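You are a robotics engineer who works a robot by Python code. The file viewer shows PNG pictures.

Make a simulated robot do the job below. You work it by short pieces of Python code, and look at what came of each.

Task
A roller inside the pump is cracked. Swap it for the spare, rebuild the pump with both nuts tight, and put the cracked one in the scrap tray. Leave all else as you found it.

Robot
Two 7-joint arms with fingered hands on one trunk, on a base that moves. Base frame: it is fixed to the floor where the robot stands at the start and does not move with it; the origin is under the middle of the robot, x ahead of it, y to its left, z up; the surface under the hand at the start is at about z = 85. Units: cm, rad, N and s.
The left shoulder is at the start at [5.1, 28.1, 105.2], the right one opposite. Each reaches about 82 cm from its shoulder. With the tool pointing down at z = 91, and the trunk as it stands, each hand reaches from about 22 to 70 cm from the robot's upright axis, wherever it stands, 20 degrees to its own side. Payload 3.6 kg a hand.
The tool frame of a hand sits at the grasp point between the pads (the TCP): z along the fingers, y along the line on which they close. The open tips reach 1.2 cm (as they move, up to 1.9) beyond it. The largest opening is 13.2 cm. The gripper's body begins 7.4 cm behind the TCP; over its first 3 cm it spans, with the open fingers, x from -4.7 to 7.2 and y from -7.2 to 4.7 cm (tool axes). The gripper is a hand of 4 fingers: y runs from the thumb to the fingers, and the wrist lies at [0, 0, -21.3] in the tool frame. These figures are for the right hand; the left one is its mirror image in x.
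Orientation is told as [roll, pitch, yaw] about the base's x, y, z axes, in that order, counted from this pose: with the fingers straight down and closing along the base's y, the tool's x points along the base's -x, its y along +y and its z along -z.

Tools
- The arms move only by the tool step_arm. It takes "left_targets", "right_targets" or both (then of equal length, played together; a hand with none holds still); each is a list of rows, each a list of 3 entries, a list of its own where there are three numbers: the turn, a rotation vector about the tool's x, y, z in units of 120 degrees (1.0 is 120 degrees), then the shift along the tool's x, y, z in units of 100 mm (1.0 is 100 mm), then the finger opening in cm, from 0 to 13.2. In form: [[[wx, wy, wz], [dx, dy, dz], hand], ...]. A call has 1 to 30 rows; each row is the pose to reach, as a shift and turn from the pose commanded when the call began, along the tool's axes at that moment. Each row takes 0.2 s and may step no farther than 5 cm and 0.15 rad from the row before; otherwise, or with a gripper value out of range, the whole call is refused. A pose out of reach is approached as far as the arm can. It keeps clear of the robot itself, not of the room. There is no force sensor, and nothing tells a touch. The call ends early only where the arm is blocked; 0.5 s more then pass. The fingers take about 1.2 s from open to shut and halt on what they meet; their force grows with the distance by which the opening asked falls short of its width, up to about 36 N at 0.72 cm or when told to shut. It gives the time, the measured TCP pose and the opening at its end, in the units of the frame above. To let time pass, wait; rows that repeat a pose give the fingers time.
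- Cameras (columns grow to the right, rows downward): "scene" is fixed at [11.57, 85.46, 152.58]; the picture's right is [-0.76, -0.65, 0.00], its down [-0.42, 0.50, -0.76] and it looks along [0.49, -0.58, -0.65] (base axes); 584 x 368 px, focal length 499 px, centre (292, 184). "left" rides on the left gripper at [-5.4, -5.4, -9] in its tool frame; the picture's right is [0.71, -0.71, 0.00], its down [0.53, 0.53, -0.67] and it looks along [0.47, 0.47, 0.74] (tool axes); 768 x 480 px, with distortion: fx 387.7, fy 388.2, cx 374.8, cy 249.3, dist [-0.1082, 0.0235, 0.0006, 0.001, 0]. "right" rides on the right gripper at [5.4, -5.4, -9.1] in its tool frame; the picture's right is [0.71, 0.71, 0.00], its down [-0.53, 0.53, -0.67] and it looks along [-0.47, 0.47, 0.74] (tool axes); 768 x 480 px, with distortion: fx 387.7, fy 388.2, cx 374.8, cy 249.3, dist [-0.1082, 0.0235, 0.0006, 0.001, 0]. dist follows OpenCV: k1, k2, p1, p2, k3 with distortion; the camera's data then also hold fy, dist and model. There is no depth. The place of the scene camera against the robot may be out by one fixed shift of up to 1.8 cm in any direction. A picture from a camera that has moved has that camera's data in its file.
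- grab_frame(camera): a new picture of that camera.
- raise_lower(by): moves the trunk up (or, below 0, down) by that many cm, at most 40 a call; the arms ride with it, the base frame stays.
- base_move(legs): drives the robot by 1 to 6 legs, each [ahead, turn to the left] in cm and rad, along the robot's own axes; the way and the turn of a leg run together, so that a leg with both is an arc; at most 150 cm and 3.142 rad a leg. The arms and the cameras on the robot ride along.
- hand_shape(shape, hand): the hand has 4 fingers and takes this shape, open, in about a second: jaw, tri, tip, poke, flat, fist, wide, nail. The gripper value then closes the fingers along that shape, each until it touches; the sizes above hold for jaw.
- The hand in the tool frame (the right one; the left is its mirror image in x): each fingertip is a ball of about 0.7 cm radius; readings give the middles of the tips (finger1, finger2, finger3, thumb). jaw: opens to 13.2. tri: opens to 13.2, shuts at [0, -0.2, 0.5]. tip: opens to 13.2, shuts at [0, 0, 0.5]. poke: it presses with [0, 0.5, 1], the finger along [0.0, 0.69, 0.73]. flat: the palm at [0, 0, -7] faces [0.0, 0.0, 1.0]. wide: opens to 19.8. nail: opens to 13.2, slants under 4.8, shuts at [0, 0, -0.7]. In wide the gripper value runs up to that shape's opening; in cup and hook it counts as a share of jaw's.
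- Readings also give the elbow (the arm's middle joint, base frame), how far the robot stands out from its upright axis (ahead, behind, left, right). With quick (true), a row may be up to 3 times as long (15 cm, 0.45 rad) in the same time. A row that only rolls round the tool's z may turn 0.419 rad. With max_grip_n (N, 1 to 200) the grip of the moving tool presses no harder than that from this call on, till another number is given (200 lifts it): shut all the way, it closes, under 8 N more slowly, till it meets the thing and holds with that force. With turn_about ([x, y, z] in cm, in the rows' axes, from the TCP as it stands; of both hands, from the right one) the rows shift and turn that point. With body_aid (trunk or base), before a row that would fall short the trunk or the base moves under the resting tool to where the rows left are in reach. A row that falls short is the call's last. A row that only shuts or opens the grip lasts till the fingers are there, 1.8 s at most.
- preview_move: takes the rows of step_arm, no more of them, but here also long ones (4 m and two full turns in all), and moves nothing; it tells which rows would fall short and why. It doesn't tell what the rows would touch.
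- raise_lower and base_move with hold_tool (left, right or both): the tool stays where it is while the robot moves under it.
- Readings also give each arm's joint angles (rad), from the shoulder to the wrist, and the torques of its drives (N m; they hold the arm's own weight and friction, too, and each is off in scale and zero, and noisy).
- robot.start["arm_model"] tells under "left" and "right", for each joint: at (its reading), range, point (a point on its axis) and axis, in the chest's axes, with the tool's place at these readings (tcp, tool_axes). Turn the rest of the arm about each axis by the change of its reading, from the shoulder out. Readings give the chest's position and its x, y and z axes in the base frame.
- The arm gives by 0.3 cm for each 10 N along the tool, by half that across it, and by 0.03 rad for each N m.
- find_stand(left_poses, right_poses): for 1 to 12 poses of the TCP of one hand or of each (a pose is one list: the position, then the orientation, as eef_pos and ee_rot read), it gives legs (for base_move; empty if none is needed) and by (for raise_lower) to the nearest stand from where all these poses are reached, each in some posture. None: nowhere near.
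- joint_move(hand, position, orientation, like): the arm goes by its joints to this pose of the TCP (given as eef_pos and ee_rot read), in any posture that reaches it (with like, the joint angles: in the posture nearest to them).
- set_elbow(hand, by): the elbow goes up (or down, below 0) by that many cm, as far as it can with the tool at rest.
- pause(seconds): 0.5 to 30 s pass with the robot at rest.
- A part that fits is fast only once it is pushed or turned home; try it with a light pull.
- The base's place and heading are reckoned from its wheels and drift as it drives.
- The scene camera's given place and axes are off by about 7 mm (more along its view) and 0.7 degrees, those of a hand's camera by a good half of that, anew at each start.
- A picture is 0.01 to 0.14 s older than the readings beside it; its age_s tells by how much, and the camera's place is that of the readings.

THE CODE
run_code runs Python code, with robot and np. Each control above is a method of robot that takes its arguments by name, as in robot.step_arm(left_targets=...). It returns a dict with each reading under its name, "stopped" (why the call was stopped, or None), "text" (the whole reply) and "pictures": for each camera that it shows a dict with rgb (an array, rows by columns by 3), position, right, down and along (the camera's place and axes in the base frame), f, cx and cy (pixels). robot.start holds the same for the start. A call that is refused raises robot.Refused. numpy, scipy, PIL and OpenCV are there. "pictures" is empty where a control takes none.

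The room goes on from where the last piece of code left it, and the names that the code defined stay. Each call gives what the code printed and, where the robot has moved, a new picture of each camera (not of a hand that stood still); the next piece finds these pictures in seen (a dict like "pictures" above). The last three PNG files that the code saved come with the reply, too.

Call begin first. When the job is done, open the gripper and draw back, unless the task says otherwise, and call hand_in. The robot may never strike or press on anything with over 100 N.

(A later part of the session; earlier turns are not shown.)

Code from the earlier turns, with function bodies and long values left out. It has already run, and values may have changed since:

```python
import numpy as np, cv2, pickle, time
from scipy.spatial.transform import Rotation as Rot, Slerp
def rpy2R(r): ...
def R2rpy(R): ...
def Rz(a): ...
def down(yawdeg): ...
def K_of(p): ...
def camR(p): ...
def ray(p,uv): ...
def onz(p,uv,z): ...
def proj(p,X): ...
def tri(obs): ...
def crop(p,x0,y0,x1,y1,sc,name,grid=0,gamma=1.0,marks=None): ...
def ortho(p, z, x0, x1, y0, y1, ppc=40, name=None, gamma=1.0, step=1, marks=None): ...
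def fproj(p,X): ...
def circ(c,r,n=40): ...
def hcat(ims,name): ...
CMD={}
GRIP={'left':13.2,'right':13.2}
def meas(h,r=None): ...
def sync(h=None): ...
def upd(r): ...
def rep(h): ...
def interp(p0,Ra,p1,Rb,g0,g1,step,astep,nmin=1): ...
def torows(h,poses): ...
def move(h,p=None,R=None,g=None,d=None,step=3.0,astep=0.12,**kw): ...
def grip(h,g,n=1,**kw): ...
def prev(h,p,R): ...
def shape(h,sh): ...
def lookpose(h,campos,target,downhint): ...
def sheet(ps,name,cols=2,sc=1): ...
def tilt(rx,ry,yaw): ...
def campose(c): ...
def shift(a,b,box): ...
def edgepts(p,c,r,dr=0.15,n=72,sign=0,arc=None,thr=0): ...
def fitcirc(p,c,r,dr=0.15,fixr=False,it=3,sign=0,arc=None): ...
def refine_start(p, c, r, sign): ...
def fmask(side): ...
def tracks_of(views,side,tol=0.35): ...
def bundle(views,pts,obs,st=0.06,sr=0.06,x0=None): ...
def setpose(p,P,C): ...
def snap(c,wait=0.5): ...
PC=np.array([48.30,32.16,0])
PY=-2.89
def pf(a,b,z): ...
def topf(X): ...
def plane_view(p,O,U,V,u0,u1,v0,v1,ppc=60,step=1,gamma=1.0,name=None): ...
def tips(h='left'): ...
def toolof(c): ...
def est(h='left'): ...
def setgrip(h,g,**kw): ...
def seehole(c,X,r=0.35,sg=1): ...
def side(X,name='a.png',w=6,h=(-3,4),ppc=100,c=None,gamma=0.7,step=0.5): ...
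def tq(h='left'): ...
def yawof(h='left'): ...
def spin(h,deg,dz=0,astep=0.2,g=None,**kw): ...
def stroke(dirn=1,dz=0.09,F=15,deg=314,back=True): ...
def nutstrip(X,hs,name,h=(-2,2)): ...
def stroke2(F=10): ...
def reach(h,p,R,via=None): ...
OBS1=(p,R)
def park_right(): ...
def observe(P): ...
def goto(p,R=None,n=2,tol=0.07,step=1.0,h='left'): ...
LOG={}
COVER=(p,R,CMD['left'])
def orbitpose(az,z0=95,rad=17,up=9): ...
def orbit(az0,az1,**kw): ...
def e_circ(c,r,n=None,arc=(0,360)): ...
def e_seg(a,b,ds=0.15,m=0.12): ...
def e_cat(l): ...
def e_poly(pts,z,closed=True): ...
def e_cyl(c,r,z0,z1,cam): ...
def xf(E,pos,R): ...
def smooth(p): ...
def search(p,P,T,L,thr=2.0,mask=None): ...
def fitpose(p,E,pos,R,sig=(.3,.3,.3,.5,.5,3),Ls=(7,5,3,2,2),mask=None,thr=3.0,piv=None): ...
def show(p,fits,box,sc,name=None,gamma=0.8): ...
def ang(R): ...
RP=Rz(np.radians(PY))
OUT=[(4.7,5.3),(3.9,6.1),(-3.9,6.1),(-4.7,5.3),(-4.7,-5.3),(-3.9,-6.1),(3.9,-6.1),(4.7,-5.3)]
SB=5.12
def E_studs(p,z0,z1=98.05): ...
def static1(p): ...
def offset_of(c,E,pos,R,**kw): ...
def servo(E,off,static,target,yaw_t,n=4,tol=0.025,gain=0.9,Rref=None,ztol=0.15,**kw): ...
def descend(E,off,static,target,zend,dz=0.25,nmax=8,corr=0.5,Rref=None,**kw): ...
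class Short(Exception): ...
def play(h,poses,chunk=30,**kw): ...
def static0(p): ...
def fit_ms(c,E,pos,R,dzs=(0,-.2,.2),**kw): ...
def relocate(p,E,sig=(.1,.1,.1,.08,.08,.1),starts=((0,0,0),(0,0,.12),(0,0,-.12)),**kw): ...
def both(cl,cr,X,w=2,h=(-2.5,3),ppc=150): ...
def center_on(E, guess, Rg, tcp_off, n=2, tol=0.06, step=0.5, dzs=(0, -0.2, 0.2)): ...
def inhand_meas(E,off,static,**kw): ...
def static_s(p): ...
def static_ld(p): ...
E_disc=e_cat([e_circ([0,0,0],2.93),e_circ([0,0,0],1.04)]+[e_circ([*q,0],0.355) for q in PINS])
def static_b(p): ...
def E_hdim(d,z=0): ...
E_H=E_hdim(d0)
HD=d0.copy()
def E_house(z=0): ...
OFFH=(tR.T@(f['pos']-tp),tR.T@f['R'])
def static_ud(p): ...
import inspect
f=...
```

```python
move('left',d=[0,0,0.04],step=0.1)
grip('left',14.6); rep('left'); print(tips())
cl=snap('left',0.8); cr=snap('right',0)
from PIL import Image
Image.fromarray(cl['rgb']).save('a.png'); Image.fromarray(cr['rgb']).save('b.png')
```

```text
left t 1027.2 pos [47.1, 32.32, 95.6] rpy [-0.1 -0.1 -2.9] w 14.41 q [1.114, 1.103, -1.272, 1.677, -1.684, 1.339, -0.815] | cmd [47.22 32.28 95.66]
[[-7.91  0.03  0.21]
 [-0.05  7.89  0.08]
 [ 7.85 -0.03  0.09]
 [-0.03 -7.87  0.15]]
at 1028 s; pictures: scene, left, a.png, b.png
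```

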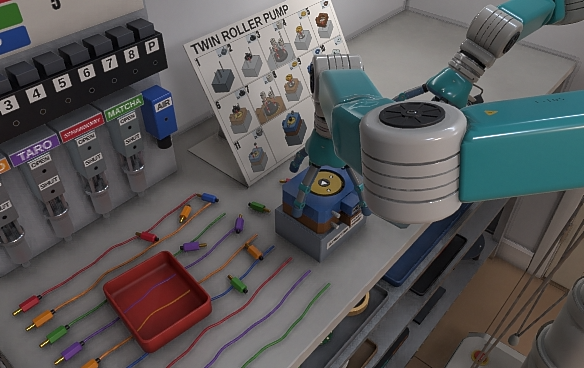

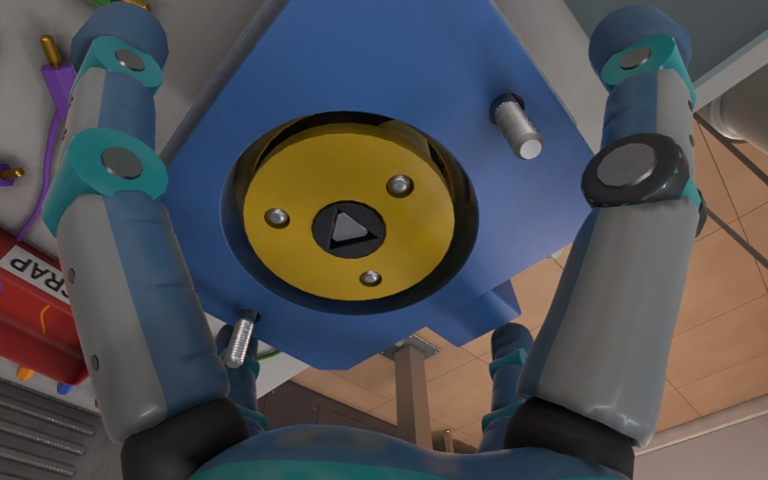

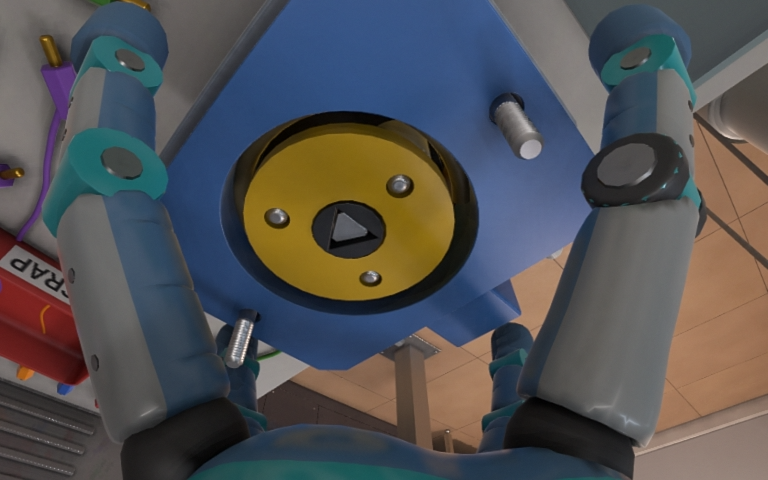

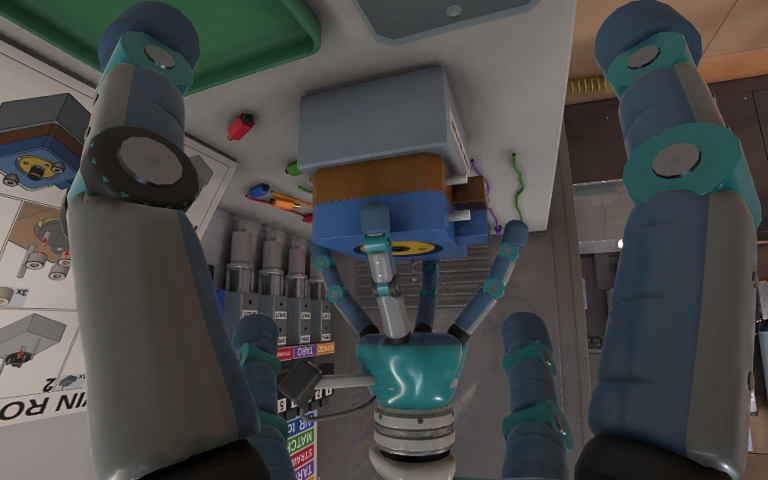

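```python
LOG['blue_done']=cl; LOG['blue_doner']=cr
move('left',d=[0,0,8],step=1.5); rep('left')
cl=snap('left',0.8); cr=snap('right',0)
side(np.array([PC[0],PC[1]-5.5,93.7])+[-0.65,0.3,0],'a.png',w=7,h=(-4,6),ppc=70,c=cr)
for k in ['cover_above','cover_pre','cover_seat','cover_1','cover_2','cover_table','cover_rel']:
    p=LOG[k]; print(k, np.round(p['tool'][0],2), np.degrees(Rot.from_matrix(p['tool'][1]@down(0).T).as_rotvec()).round(1), p['cmd'][0].round(2))
print(COVER)
sheet([LOG[k] for k in ['cover_pre','cover_seat','cover_1','cover_2','cover_table','cover_rel']],'b.png')
```

```text
left t 1029.7 pos [47.13, 32.26, 103.59] rpy [-0.1 -0.2 -2.9] w 14.41 q [1.222, 1.178, -1.203, 1.74, -1.573, 1.475, -0.808] | cmd [ 47.22  32.28 103.66]
cover_above [ 48.1   32.18 100.81] [  0.1   0.3 -47.4] [ 48.36  32.16 100.36]
cover_pre [48.3  32.18 98.45] [ -0.    0.2 -47.5] [48.43 32.09 98.  ]
cover_seat [48.35 32.2  98.44] [  0.1   0.3 -47.3] [48.43 32.09 98.  ]
cover_1 [48.29 32.16 99.03] [ -0.1   0.3 -47.4] [48.43 32.09 99.  ]
cover_2 [ 48.23  31.95 100.83] [ -0.1   0.3 -47.4] [ 48.43  32.09 100.5 ]
cover_table [41.08 16.41 86.93] [  0.1   0.  -45.1] [41.2  16.5  86.69]
cover_rel [40.95 16.48 86.72] [  0.   0. -45.] [41.2  16.5  86.69]
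(array([41.046, 16.463, 86.886]), array([[-0.706,  0.708, -0.001],
       [ 0.708,  0.706,  0.002],
       [ 0.002,  0.   , -1.   ]]), (array([41.2  , 16.5  , 86.688]), array([[-0.707,  0.707,  0.   ],
       [ 0.707,  0.707,  0.   ],
       [ 0.   , -0.   , -1.   ]])))
at 1030 s; pictures: scene, left, a.png, b.png
```

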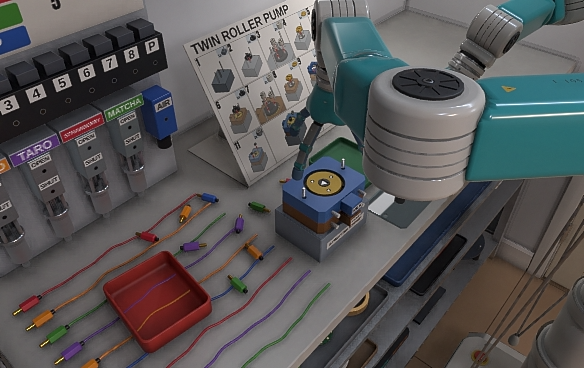

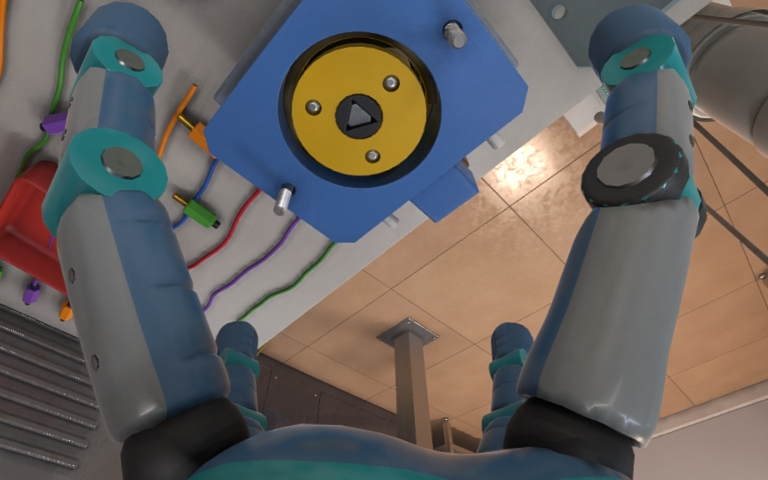

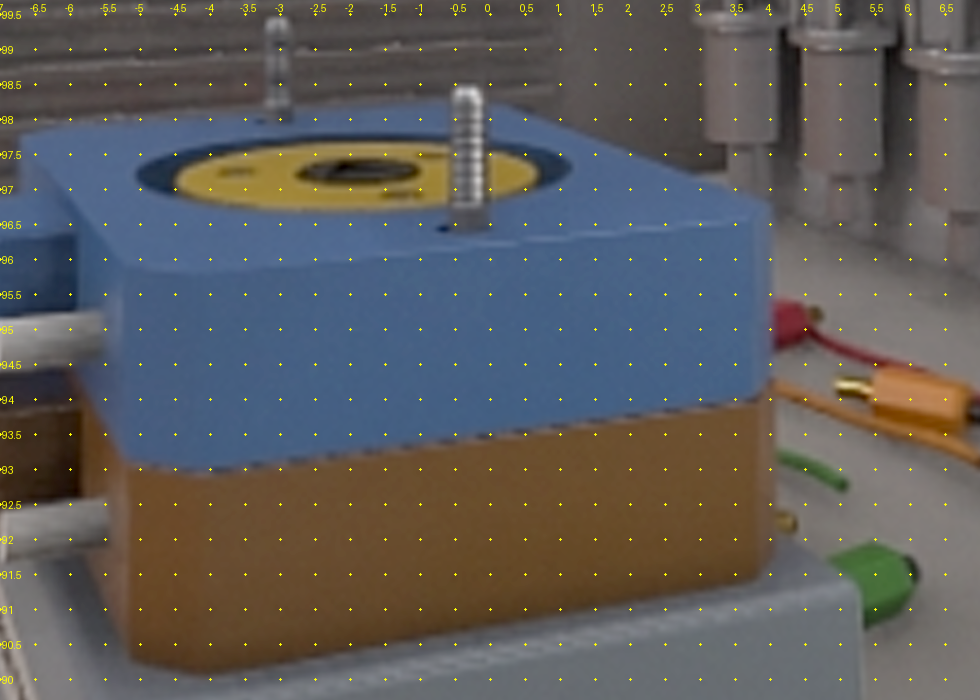

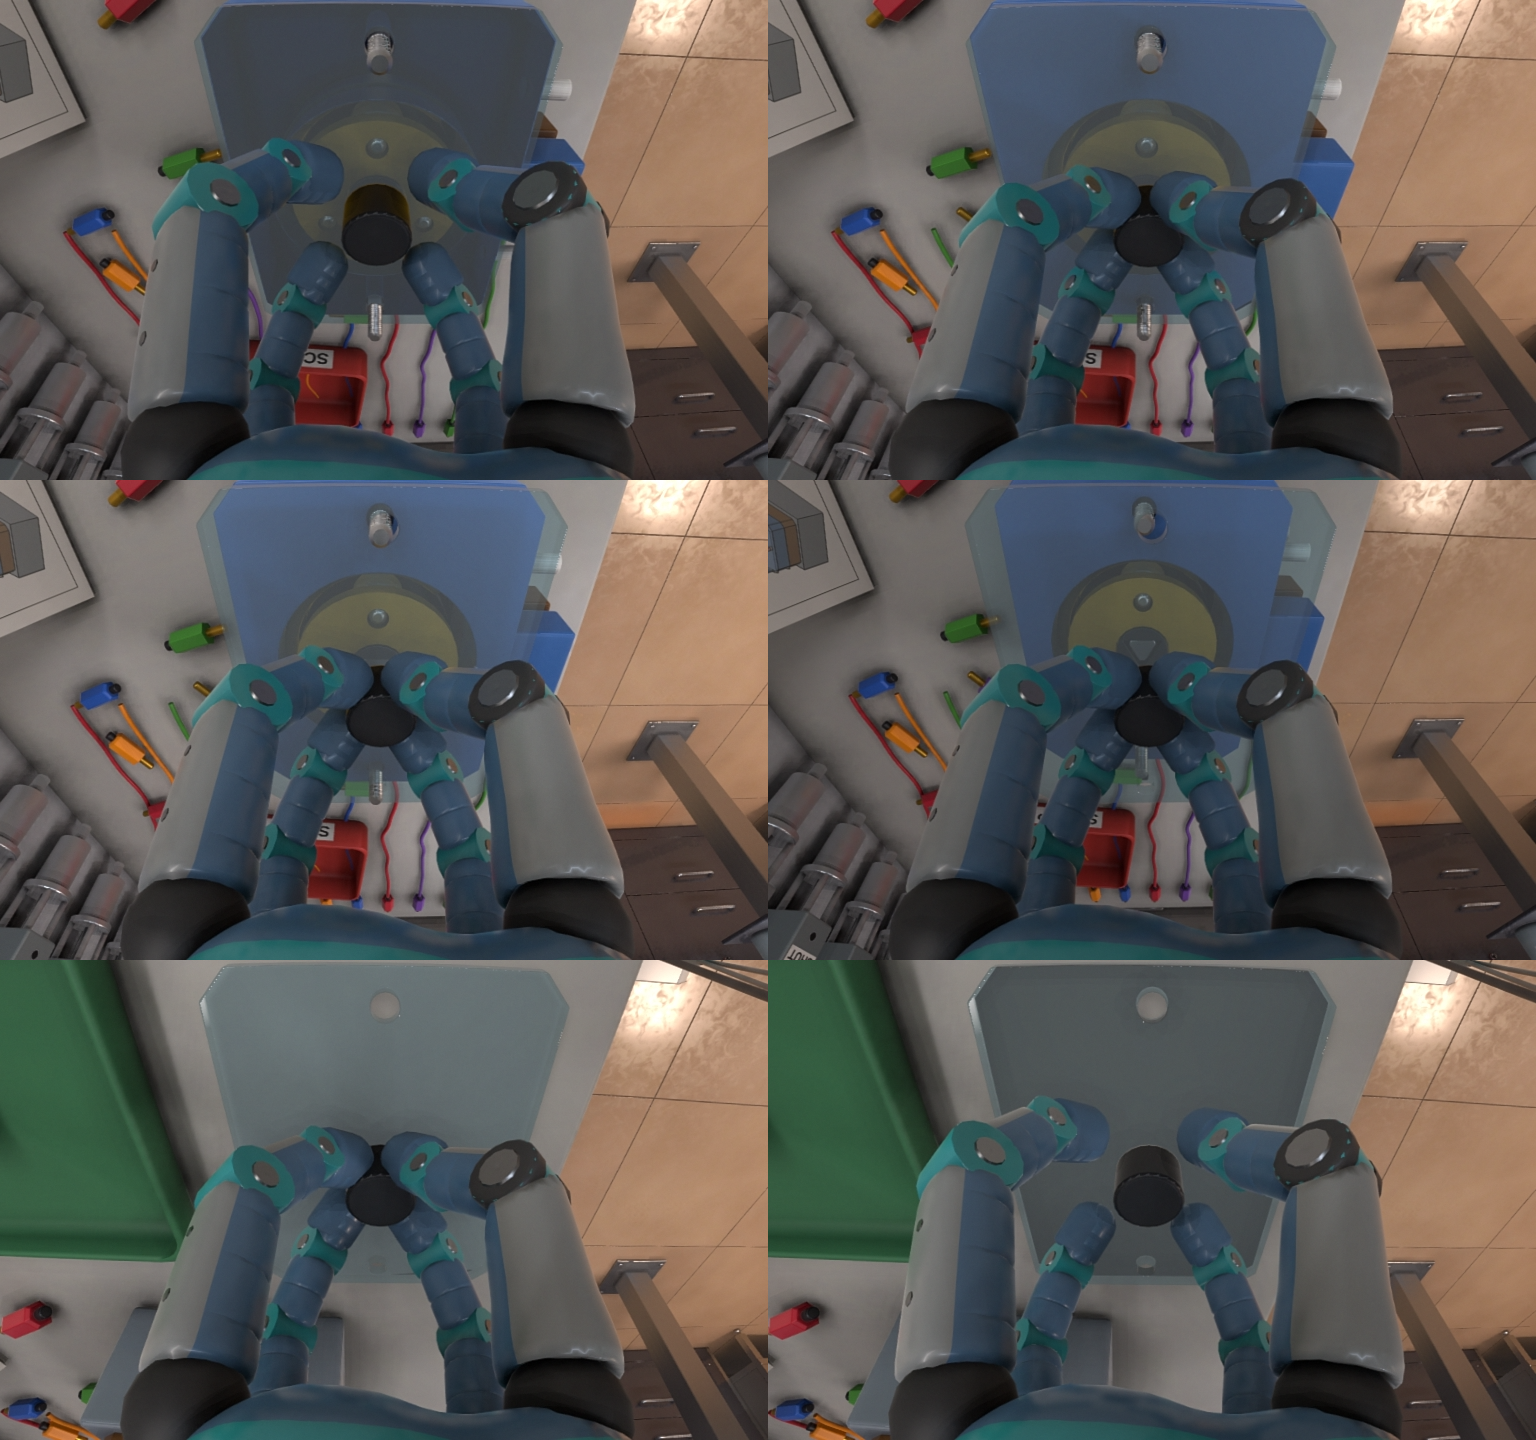

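```python
print(HD, SB, OUT)
move('left',d=[0.8,0,-3],step=1.5)
c=snap('left',0.8)
for nm,p in [('now',c),('now0',cl),('done',LOG['blue_done']),('above',LOG['blue_above']),('pre',LOG['blue_pre'])]:
    f=fit_ms(p,E_H,pf(0,0,96.35),RP)
    fd_=fit_ms(p,E_disc,pf(0,0,96.15),RP) if not callable(E_disc) else None
    print(nm,topf(f['pos']).round(2),ang(RP.T@f['R']).round(2),f['n'], None if fd_ is None else (topf(fd_['pos']).round(2),fd_['n']))
print(type(E_H),type(E_disc))
sheet([c,LOG['blue_above'],LOG['blue_done'],LOG['blue_pre']],'b.png')
```

```text
[4.722 6.1   0.798 3.552 0.384 5.12 ] 5.12 [(4.7, 5.3), (3.9, 6.1), (-3.9, 6.1), (-4.7, 5.3), (-4.7, -5.3), (-3.9, -6.1), (3.9, -6.1), (4.7, -5.3)]
now [-0.1   0.11 96.3 ] [ 0.01 -0.14  0.1 ] 371 (array([-0.05,  0.09, 96.22]), 259)
now0 [-0.05  0.14 96.42] [ 0.11 -0.25  0.17] 382 (array([ 0.01,  0.11, 96.37]), 261)
done [-0.12 -0.01 96.31] [ 0.03 -0.    0.15] 317 (array([-0.06, -0.03, 96.23]), 259)
above [-0.09 -0.04 96.34] [-0.04 -0.07  0.11] 403 (array([-0.07, -0.01, 96.28]), 260)
pre [-0.05 -0.06 96.29] [-0.08 -0.06  0.18] 325 (array([-0.03, -0.03, 96.21]), 260)
<class 'tuple'> <class 'tuple'>
at 1032 s; pictures: scene, left, b.png
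```

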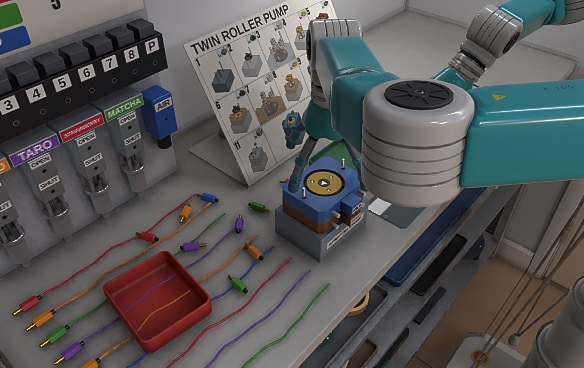

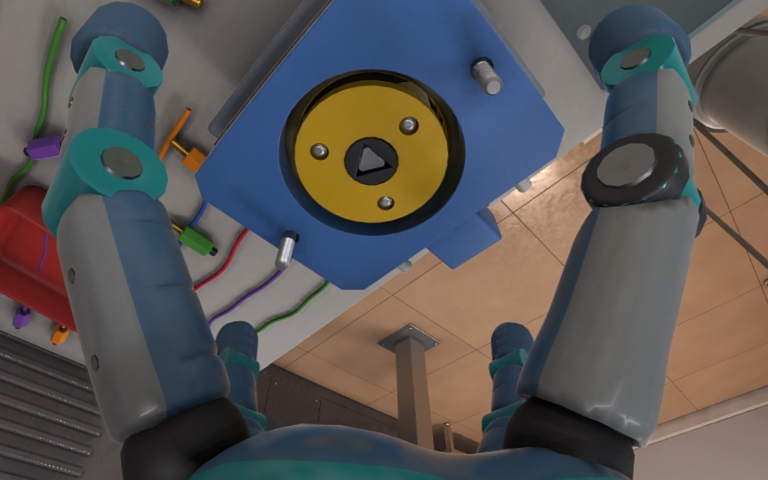

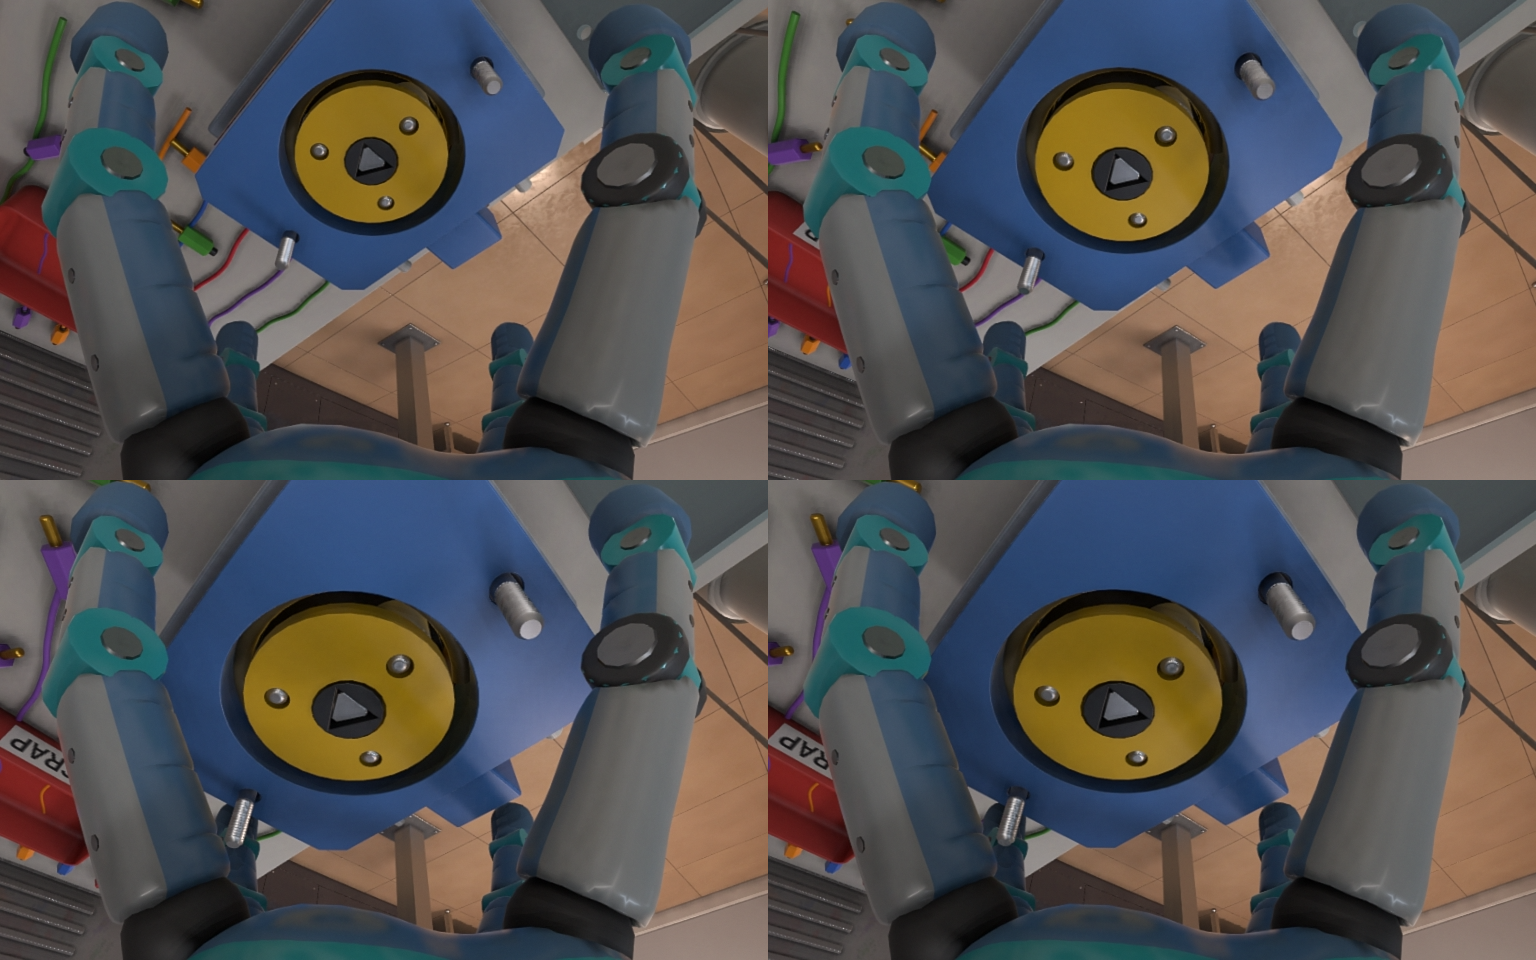

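```python
move('left',[47.5,32,105],down(PY))
shape('left','jaw'); setgrip('left',3.4)
park_right()
move('left',[41.15,16.5,104],down(-45))
move('left',[41.15,16.5,90.5],step=2)
c=snap('left',0.8); rep('left')
E_C=e_cat([e_poly(OUT,0),e_circ([0,SB,0],0.4),e_circ([0,-SB,0],0.4)])
f=fit_ms(c,E_C,[41.05,16.46,85.45],np.eye(3)); print(f['pos'],ang(f['R']),f['n'])
for k in ['cover_rel','cover_table']:
    g_=fit_ms(LOG[k],E_C,[41.05,16.46,85.45],np.eye(3)); print(k,g_['pos'],ang(g_['R']),g_['n'])
show(c,[f],(150,0,620,330),2,'a.png')
```

```text
left t 1045.8 pos [41.0, 16.65, 90.33] rpy [  0.3   0.  -45.3] w 3.42 q [1.136, 0.768, -1.401, 1.806, -1.88, 1.339, -1.07] | cmd [41.15 16.5  90.5 ]
[40.921 16.753 85.14 ] [-0.02  -0.037 -0.413] 132
cover_rel [40.963 16.446 85.195] [ 1.361  0.253 -0.399] 153
cover_table [40.869 16.476 85.44 ] [-0.417 -0.06  -0.581] 137
at 1046 s; pictures: scene, right, left, a.png
```

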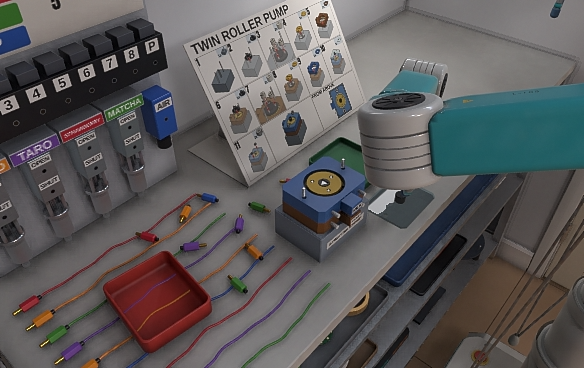

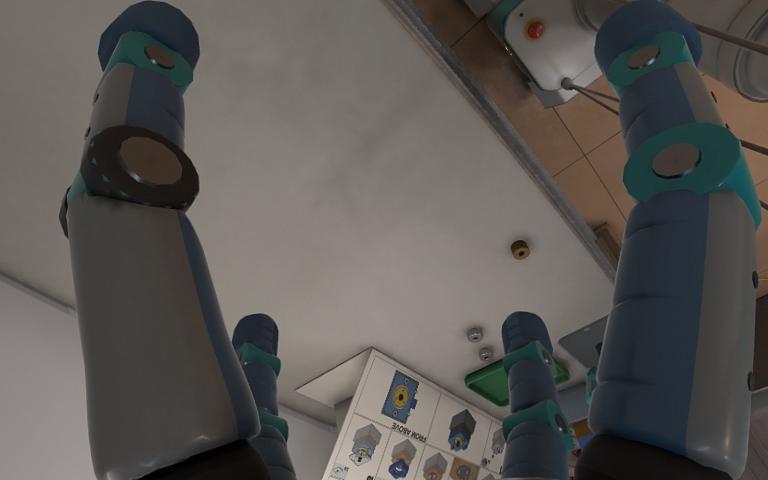

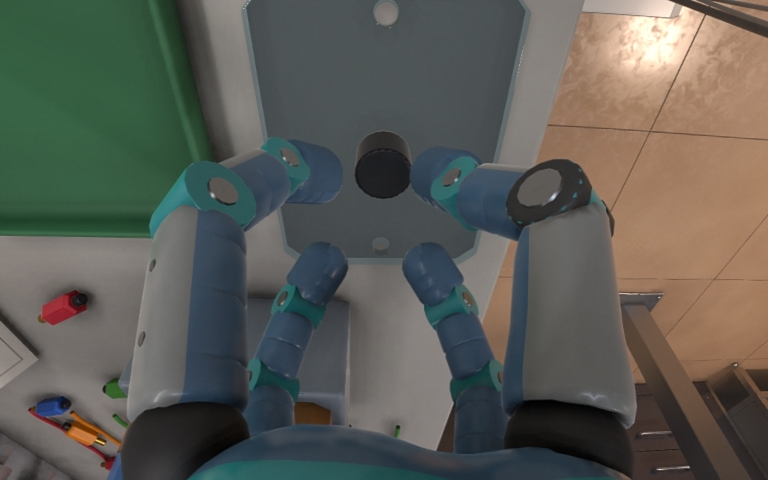

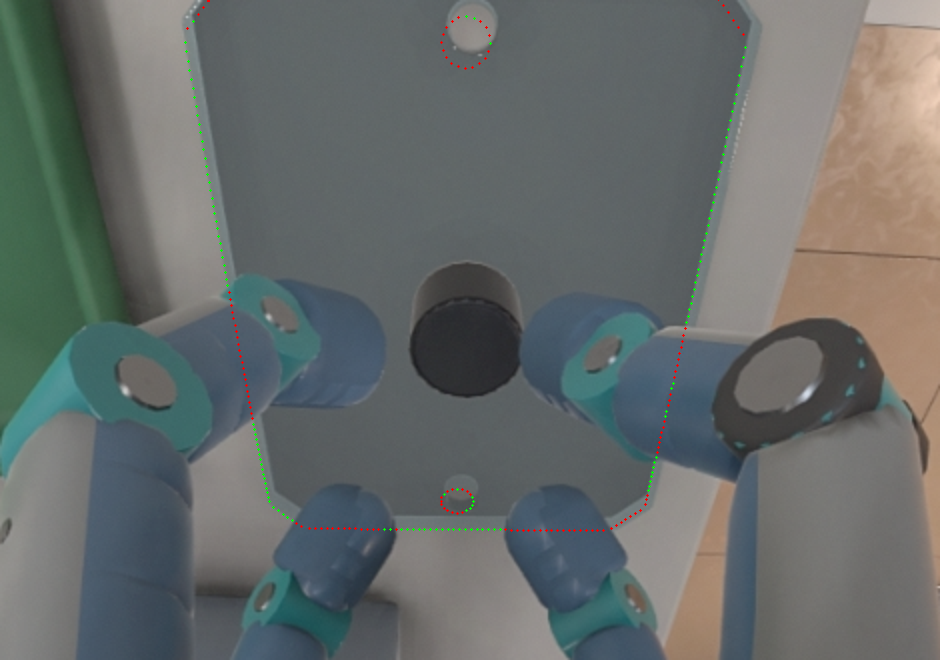

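```python
c=goto([40.9,16.47,87.0],down(-45.4),tol=0.06)
rep('left')
def knob(p,z):
    X=onz(p,(378,237),z) 
    f=fitcirc(p,np.array(X),1.03,0.25); f=fitcirc(p,f[0],f[1],0.1)
    tp,tR=toolof(p); return f[0].round(2),round(f[1],2),round(f[2],2),(f[0]-tp).round(2)
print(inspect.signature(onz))
hcat([crop(c,270,0,490,340,2,None),crop(LOG['cover_pre'],270,0,490,340,2,None)],'a.png')
```

```text
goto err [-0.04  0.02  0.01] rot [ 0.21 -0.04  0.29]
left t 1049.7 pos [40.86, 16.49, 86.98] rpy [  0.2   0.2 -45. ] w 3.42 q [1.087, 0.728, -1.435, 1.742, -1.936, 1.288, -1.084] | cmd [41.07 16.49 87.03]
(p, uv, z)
at 1050 s; pictures: scene, left, a.png
```

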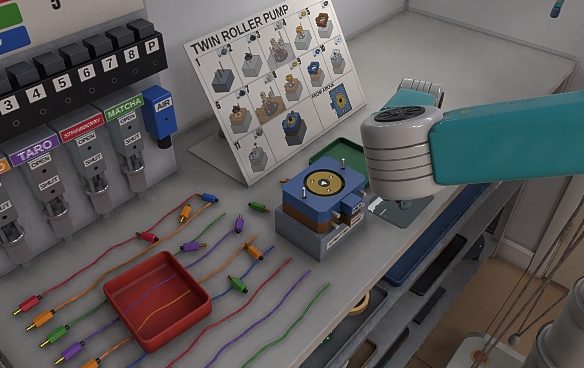

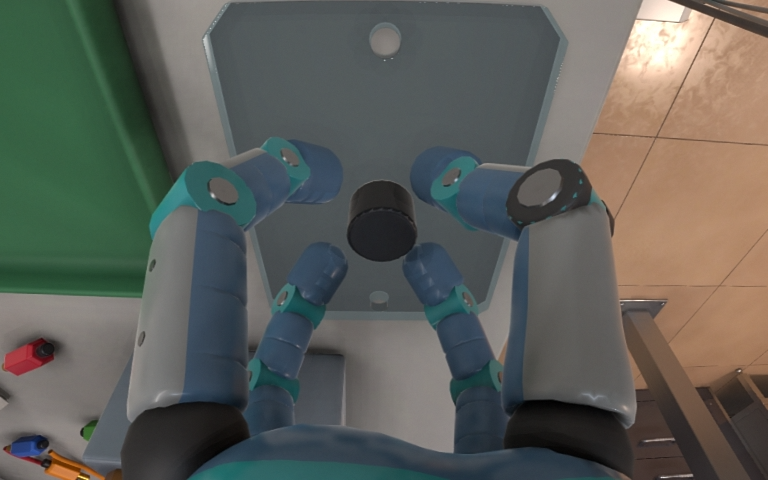

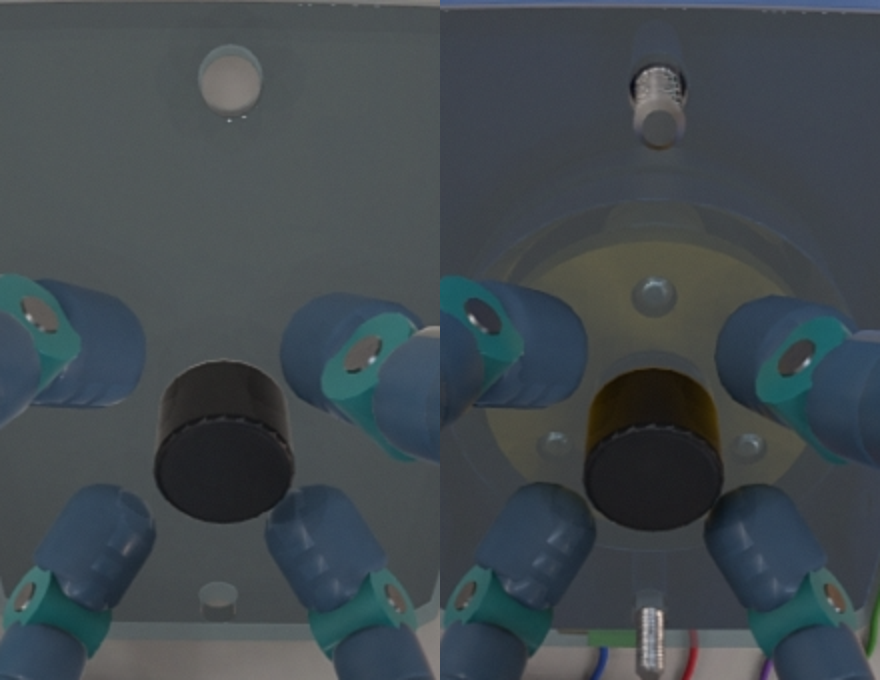

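```python
move('left',d=[-0.05,-0.1,0],step=0.2)
grip('left',0,max_grip_n=15); rep('left')
c1=snap('left',0.6)
move('left',d=[0,0,1.5],step=0.5); c2=snap('left',0.6); rep('left')
LOG['cv_held']=c2
sheet([c1,c2,LOG['cover_table'],LOG['cover_2']],'a.png')
```

```text
left t 1051.6 pos [40.94, 16.4, 86.97] rpy [  0.3   0.  -45. ] w 1.84 q [1.087, 0.724, -1.435, 1.744, -1.936, 1.288, -1.08] | cmd [41.02 16.39 87.03]
left t 1053.9 pos [41.02, 16.31, 88.61] rpy [  0.3   0.1 -45.1] w 1.82 q [1.11, 0.742, -1.419, 1.775, -1.913, 1.314, -1.07] | cmd [41.02 16.39 88.53]
at 1054 s; pictures: scene, left, a.png
```

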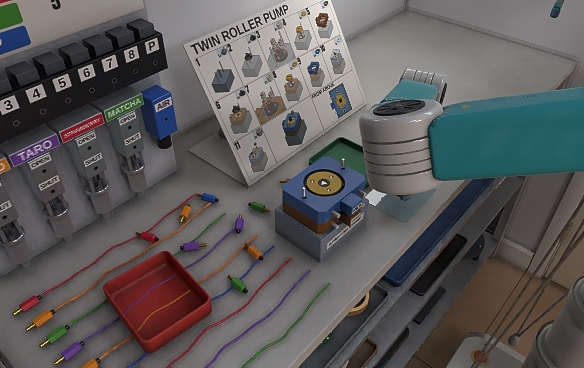

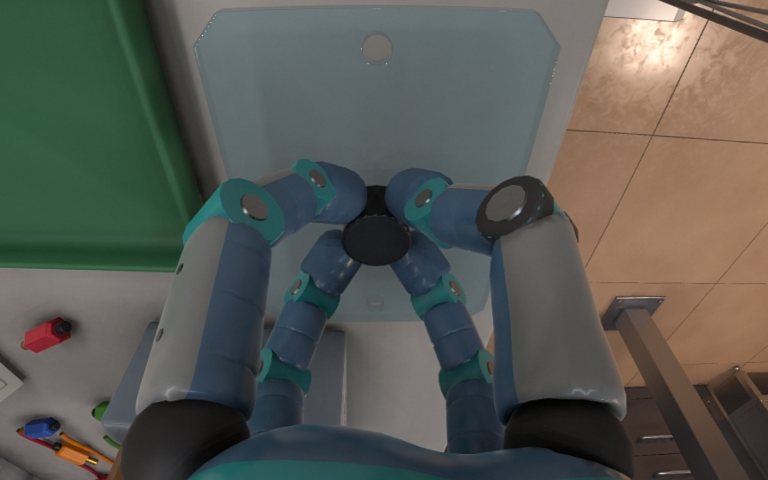

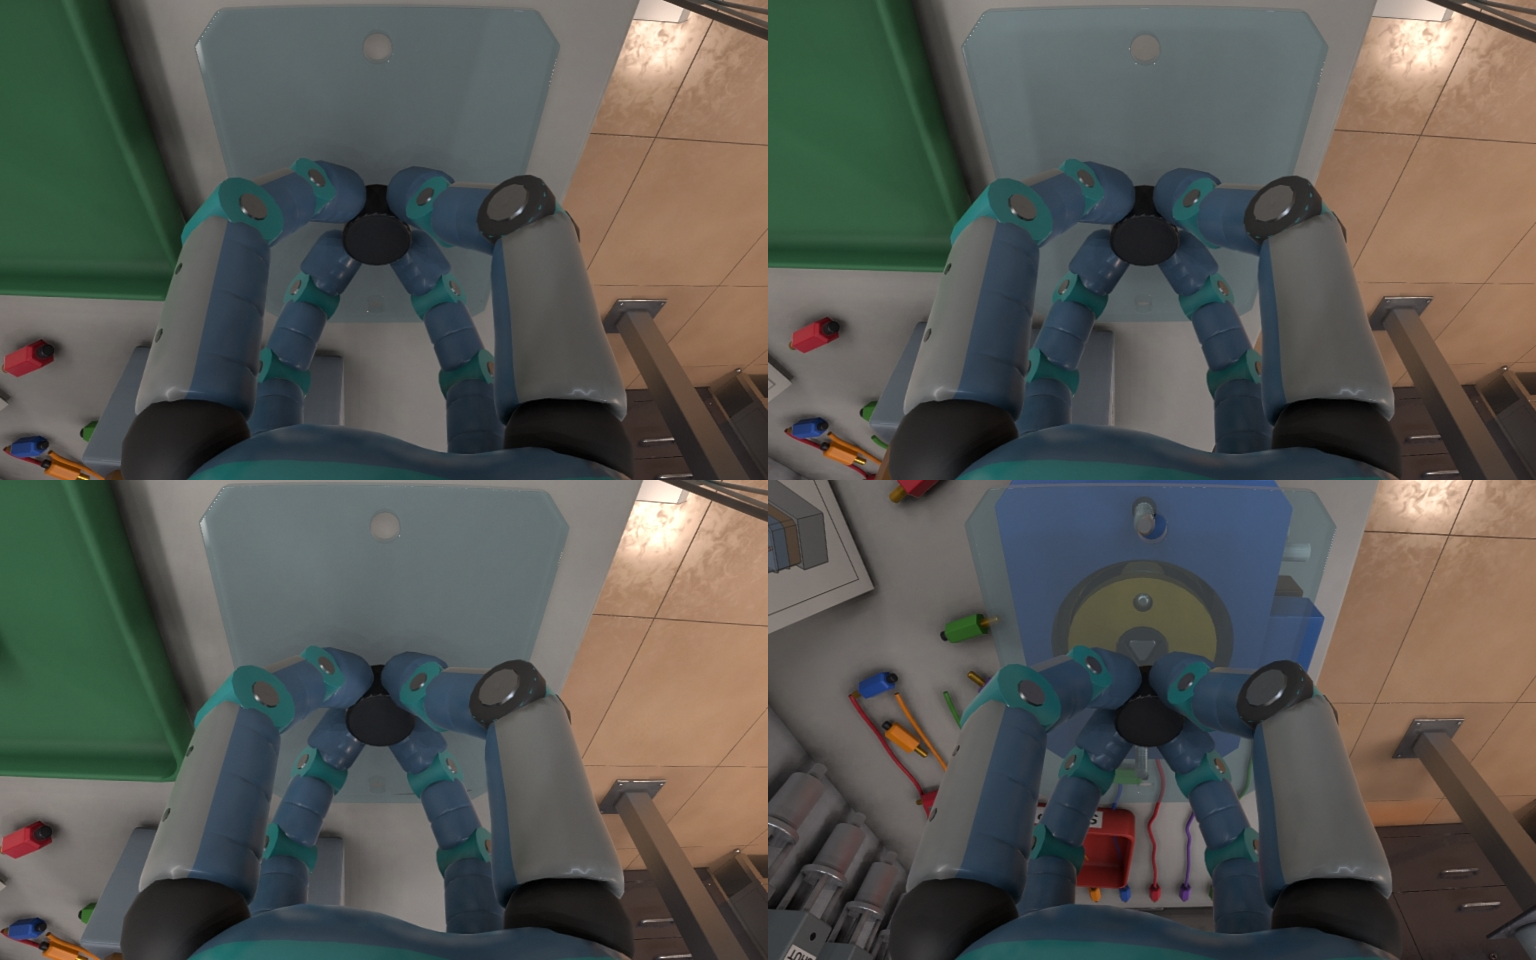

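```python
move('left',[41.02,16.39,103.5],step=2)
move('left',[48.43,32.12,103.5],down(PY-45+0.3),step=2)
observe(OBS1)
c=snap('left',0.8); rep('left')
p=LOG['cv_held']
hcat([crop(p,345,15,410,80,8,None,grid=10),crop(p,345,270,410,335,8,None,grid=10)],'a.png')
hcat([crop(c,345,15,410,80,8,None,grid=10),crop(c,345,270,410,335,8,None,grid=10)],'b.png')
```

```text
left t 1063.3 pos [48.2, 31.9, 103.44] rpy [  0.   -0.2 -47.5] w 1.72 q [1.234, 1.141, -1.215, 1.682, -1.576, 1.471, -1.607] | cmd [ 48.43  32.12 103.5 ]
at 1063 s; pictures: scene, right, left, a.png, b.png
```

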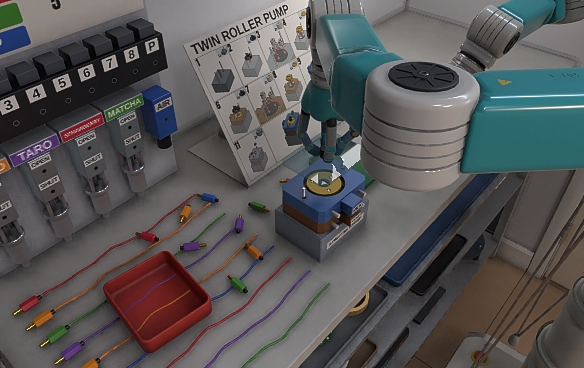

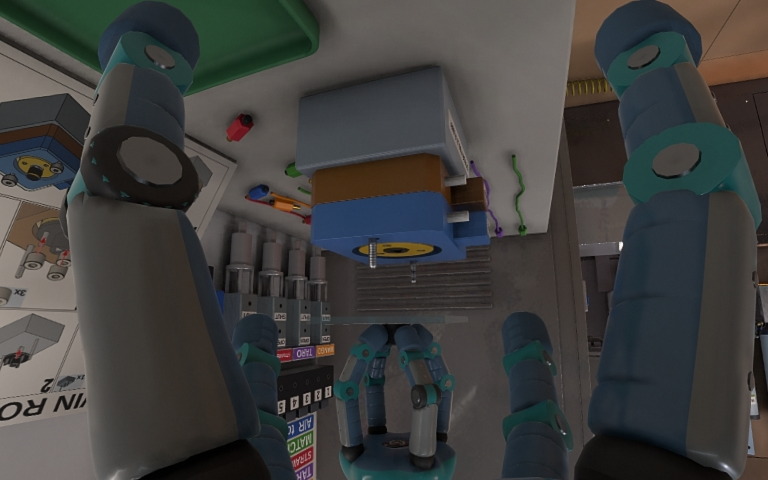

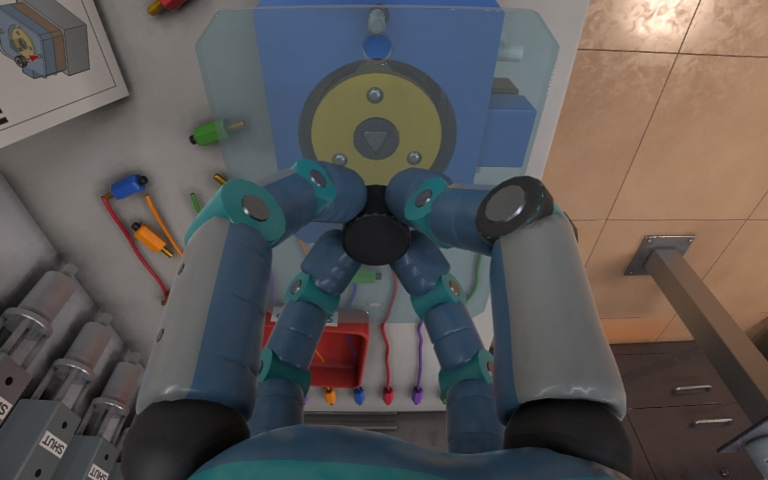

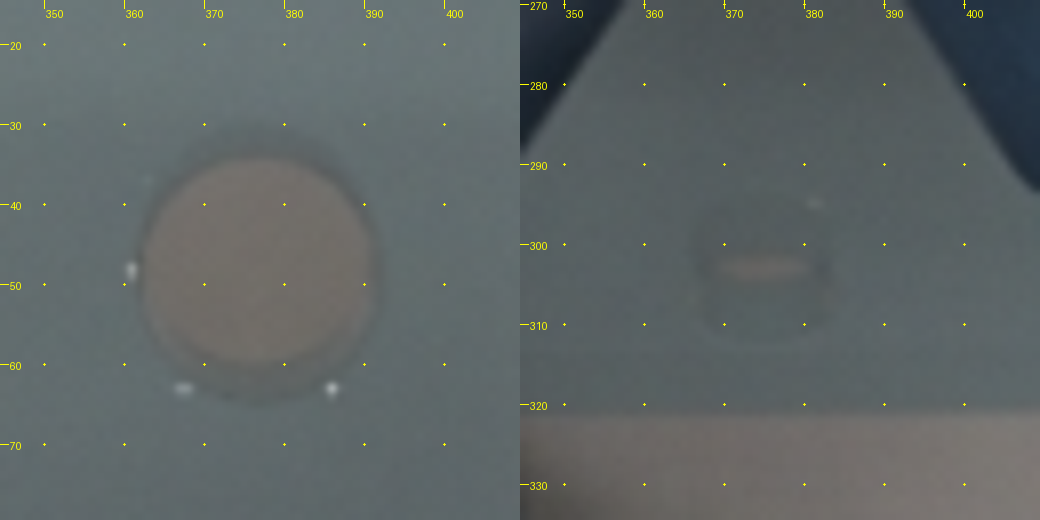

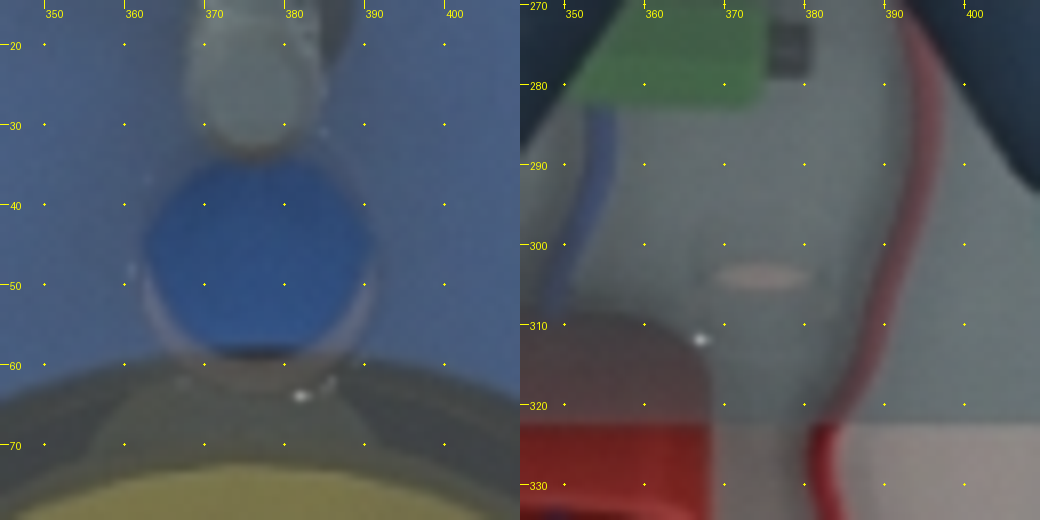

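```python
c=goto([48.3,32.17,100.75],tol=0.06)
def cvlook(c):
    tp,tR=toolof(c); zm=tp[2]-1.78
    h1=onz(c,(376.7,47.2),zm); h2=onz(c,(374.6,304),zm)
    print('tcp',tp.round(2),'holes',topf(h1).round(2),topf(h2).round(2))
    hcat([crop(c,345,10,410,75,8,None,grid=10,gamma=0.9),crop(c,345,260,410,325,8,None,grid=10,gamma=0.9)],'b.png')
    return h1,h2
cvlook(c)
print([np.round(proj(c,pf(0,b,98.3)),1) for b in(-SB,SB)])
```

```text
goto err [-0.1  -0.12  0.07] rot [-0.12 -0.06  0.04]
tcp [ 48.43  32.29 100.58] holes [ 0.16 -4.87 98.8 ] [ 0.11  5.3  98.8 ]
[array([[382.7,  33.1]]), array([[377.3, 292.5]])]
at 1067 s; pictures: scene, left, b.png
```

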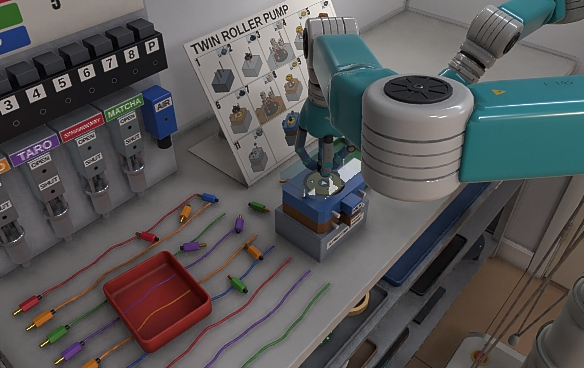

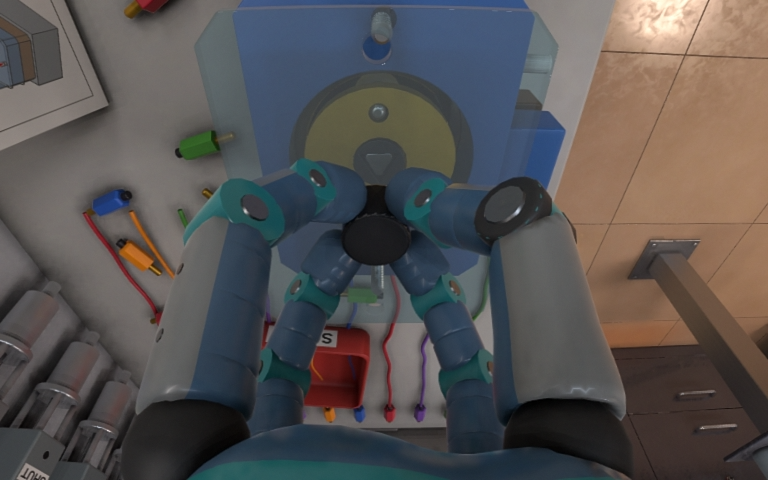

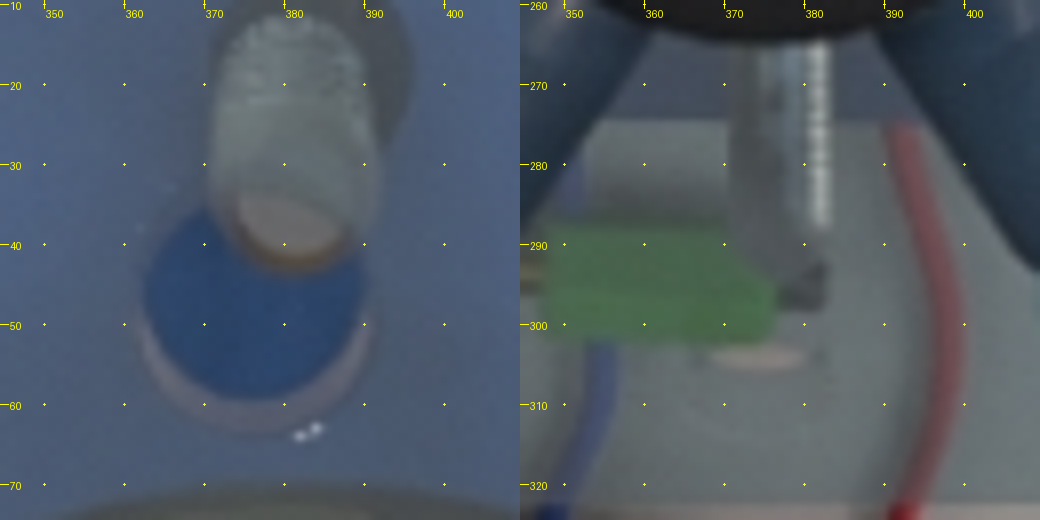

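```python
move('left',d=RP@np.array([-0.11,-0.19,0]),step=0.2)
c=snap('left',0.7); cvlook(c); rep('left')
print([np.round(proj(c,pf(0,b,98.3)),1) for b in(-SB,SB)])
```

```text
tcp [ 48.27  32.11 100.79] holes [ 0.01 -5.06 99.01] [-0.04  5.13 99.01]
left t 1068.9 pos [48.38, 32.1, 100.75] rpy [  0.   -0.2 -47.5] w 1.72 q [1.19, 1.121, -1.234, 1.663, -1.614, 1.426, -1.618] | cmd [ 48.4   32.21 100.79]
[array([[376.9,  38.4]]), array([[373.7, 291.5]])]
at 1069 s; pictures: scene, b.png
```

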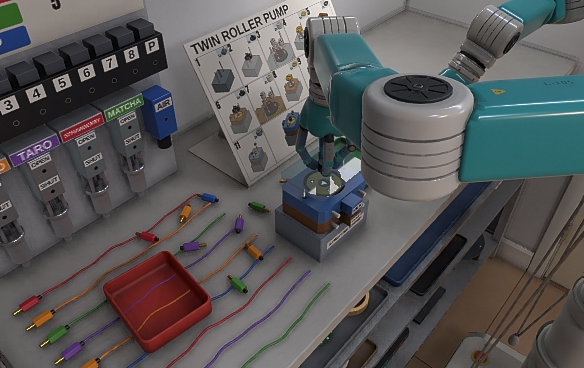

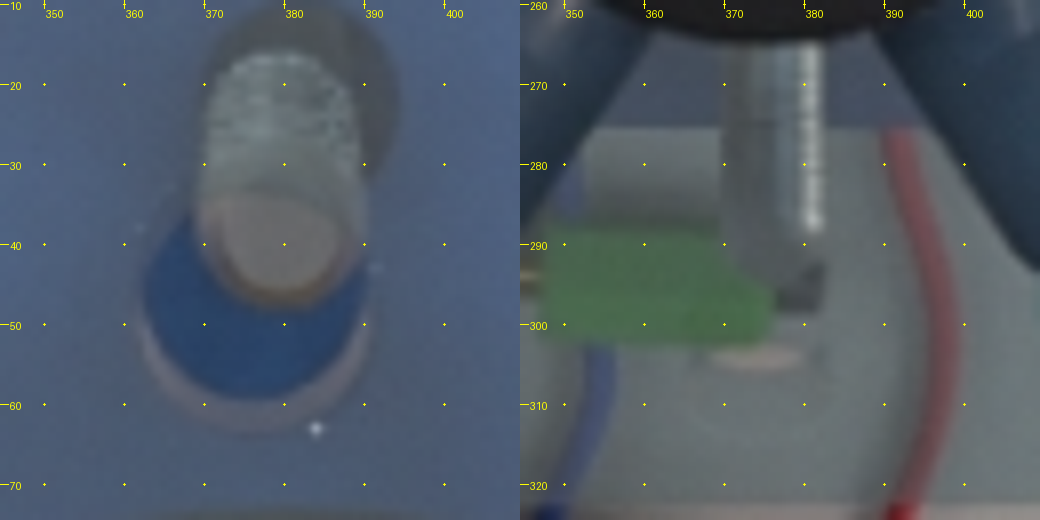

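```python
move('left',d=RP@np.array([-0.09,-0.04,-0.3]),step=0.2)
c=snap('left',0.7); cvlook(c); rep('left'); print(tq())
```

```text
tcp [ 48.4   32.16 100.56] holes [ 0.13 -5.01 98.78] [ 0.09  5.16 98.78]
left t 1070.5 pos [48.27, 32.13, 100.58] rpy [  0.   -0.2 -47.5] w 1.72 q [1.187, 1.119, -1.234, 1.662, -1.616, 1.422, -1.616] | cmd [ 48.31  32.17 100.49]
[13.31  5.88  6.21  0.06  0.08  0.01  0.07]
at 1070 s; pictures: scene, b.png
```

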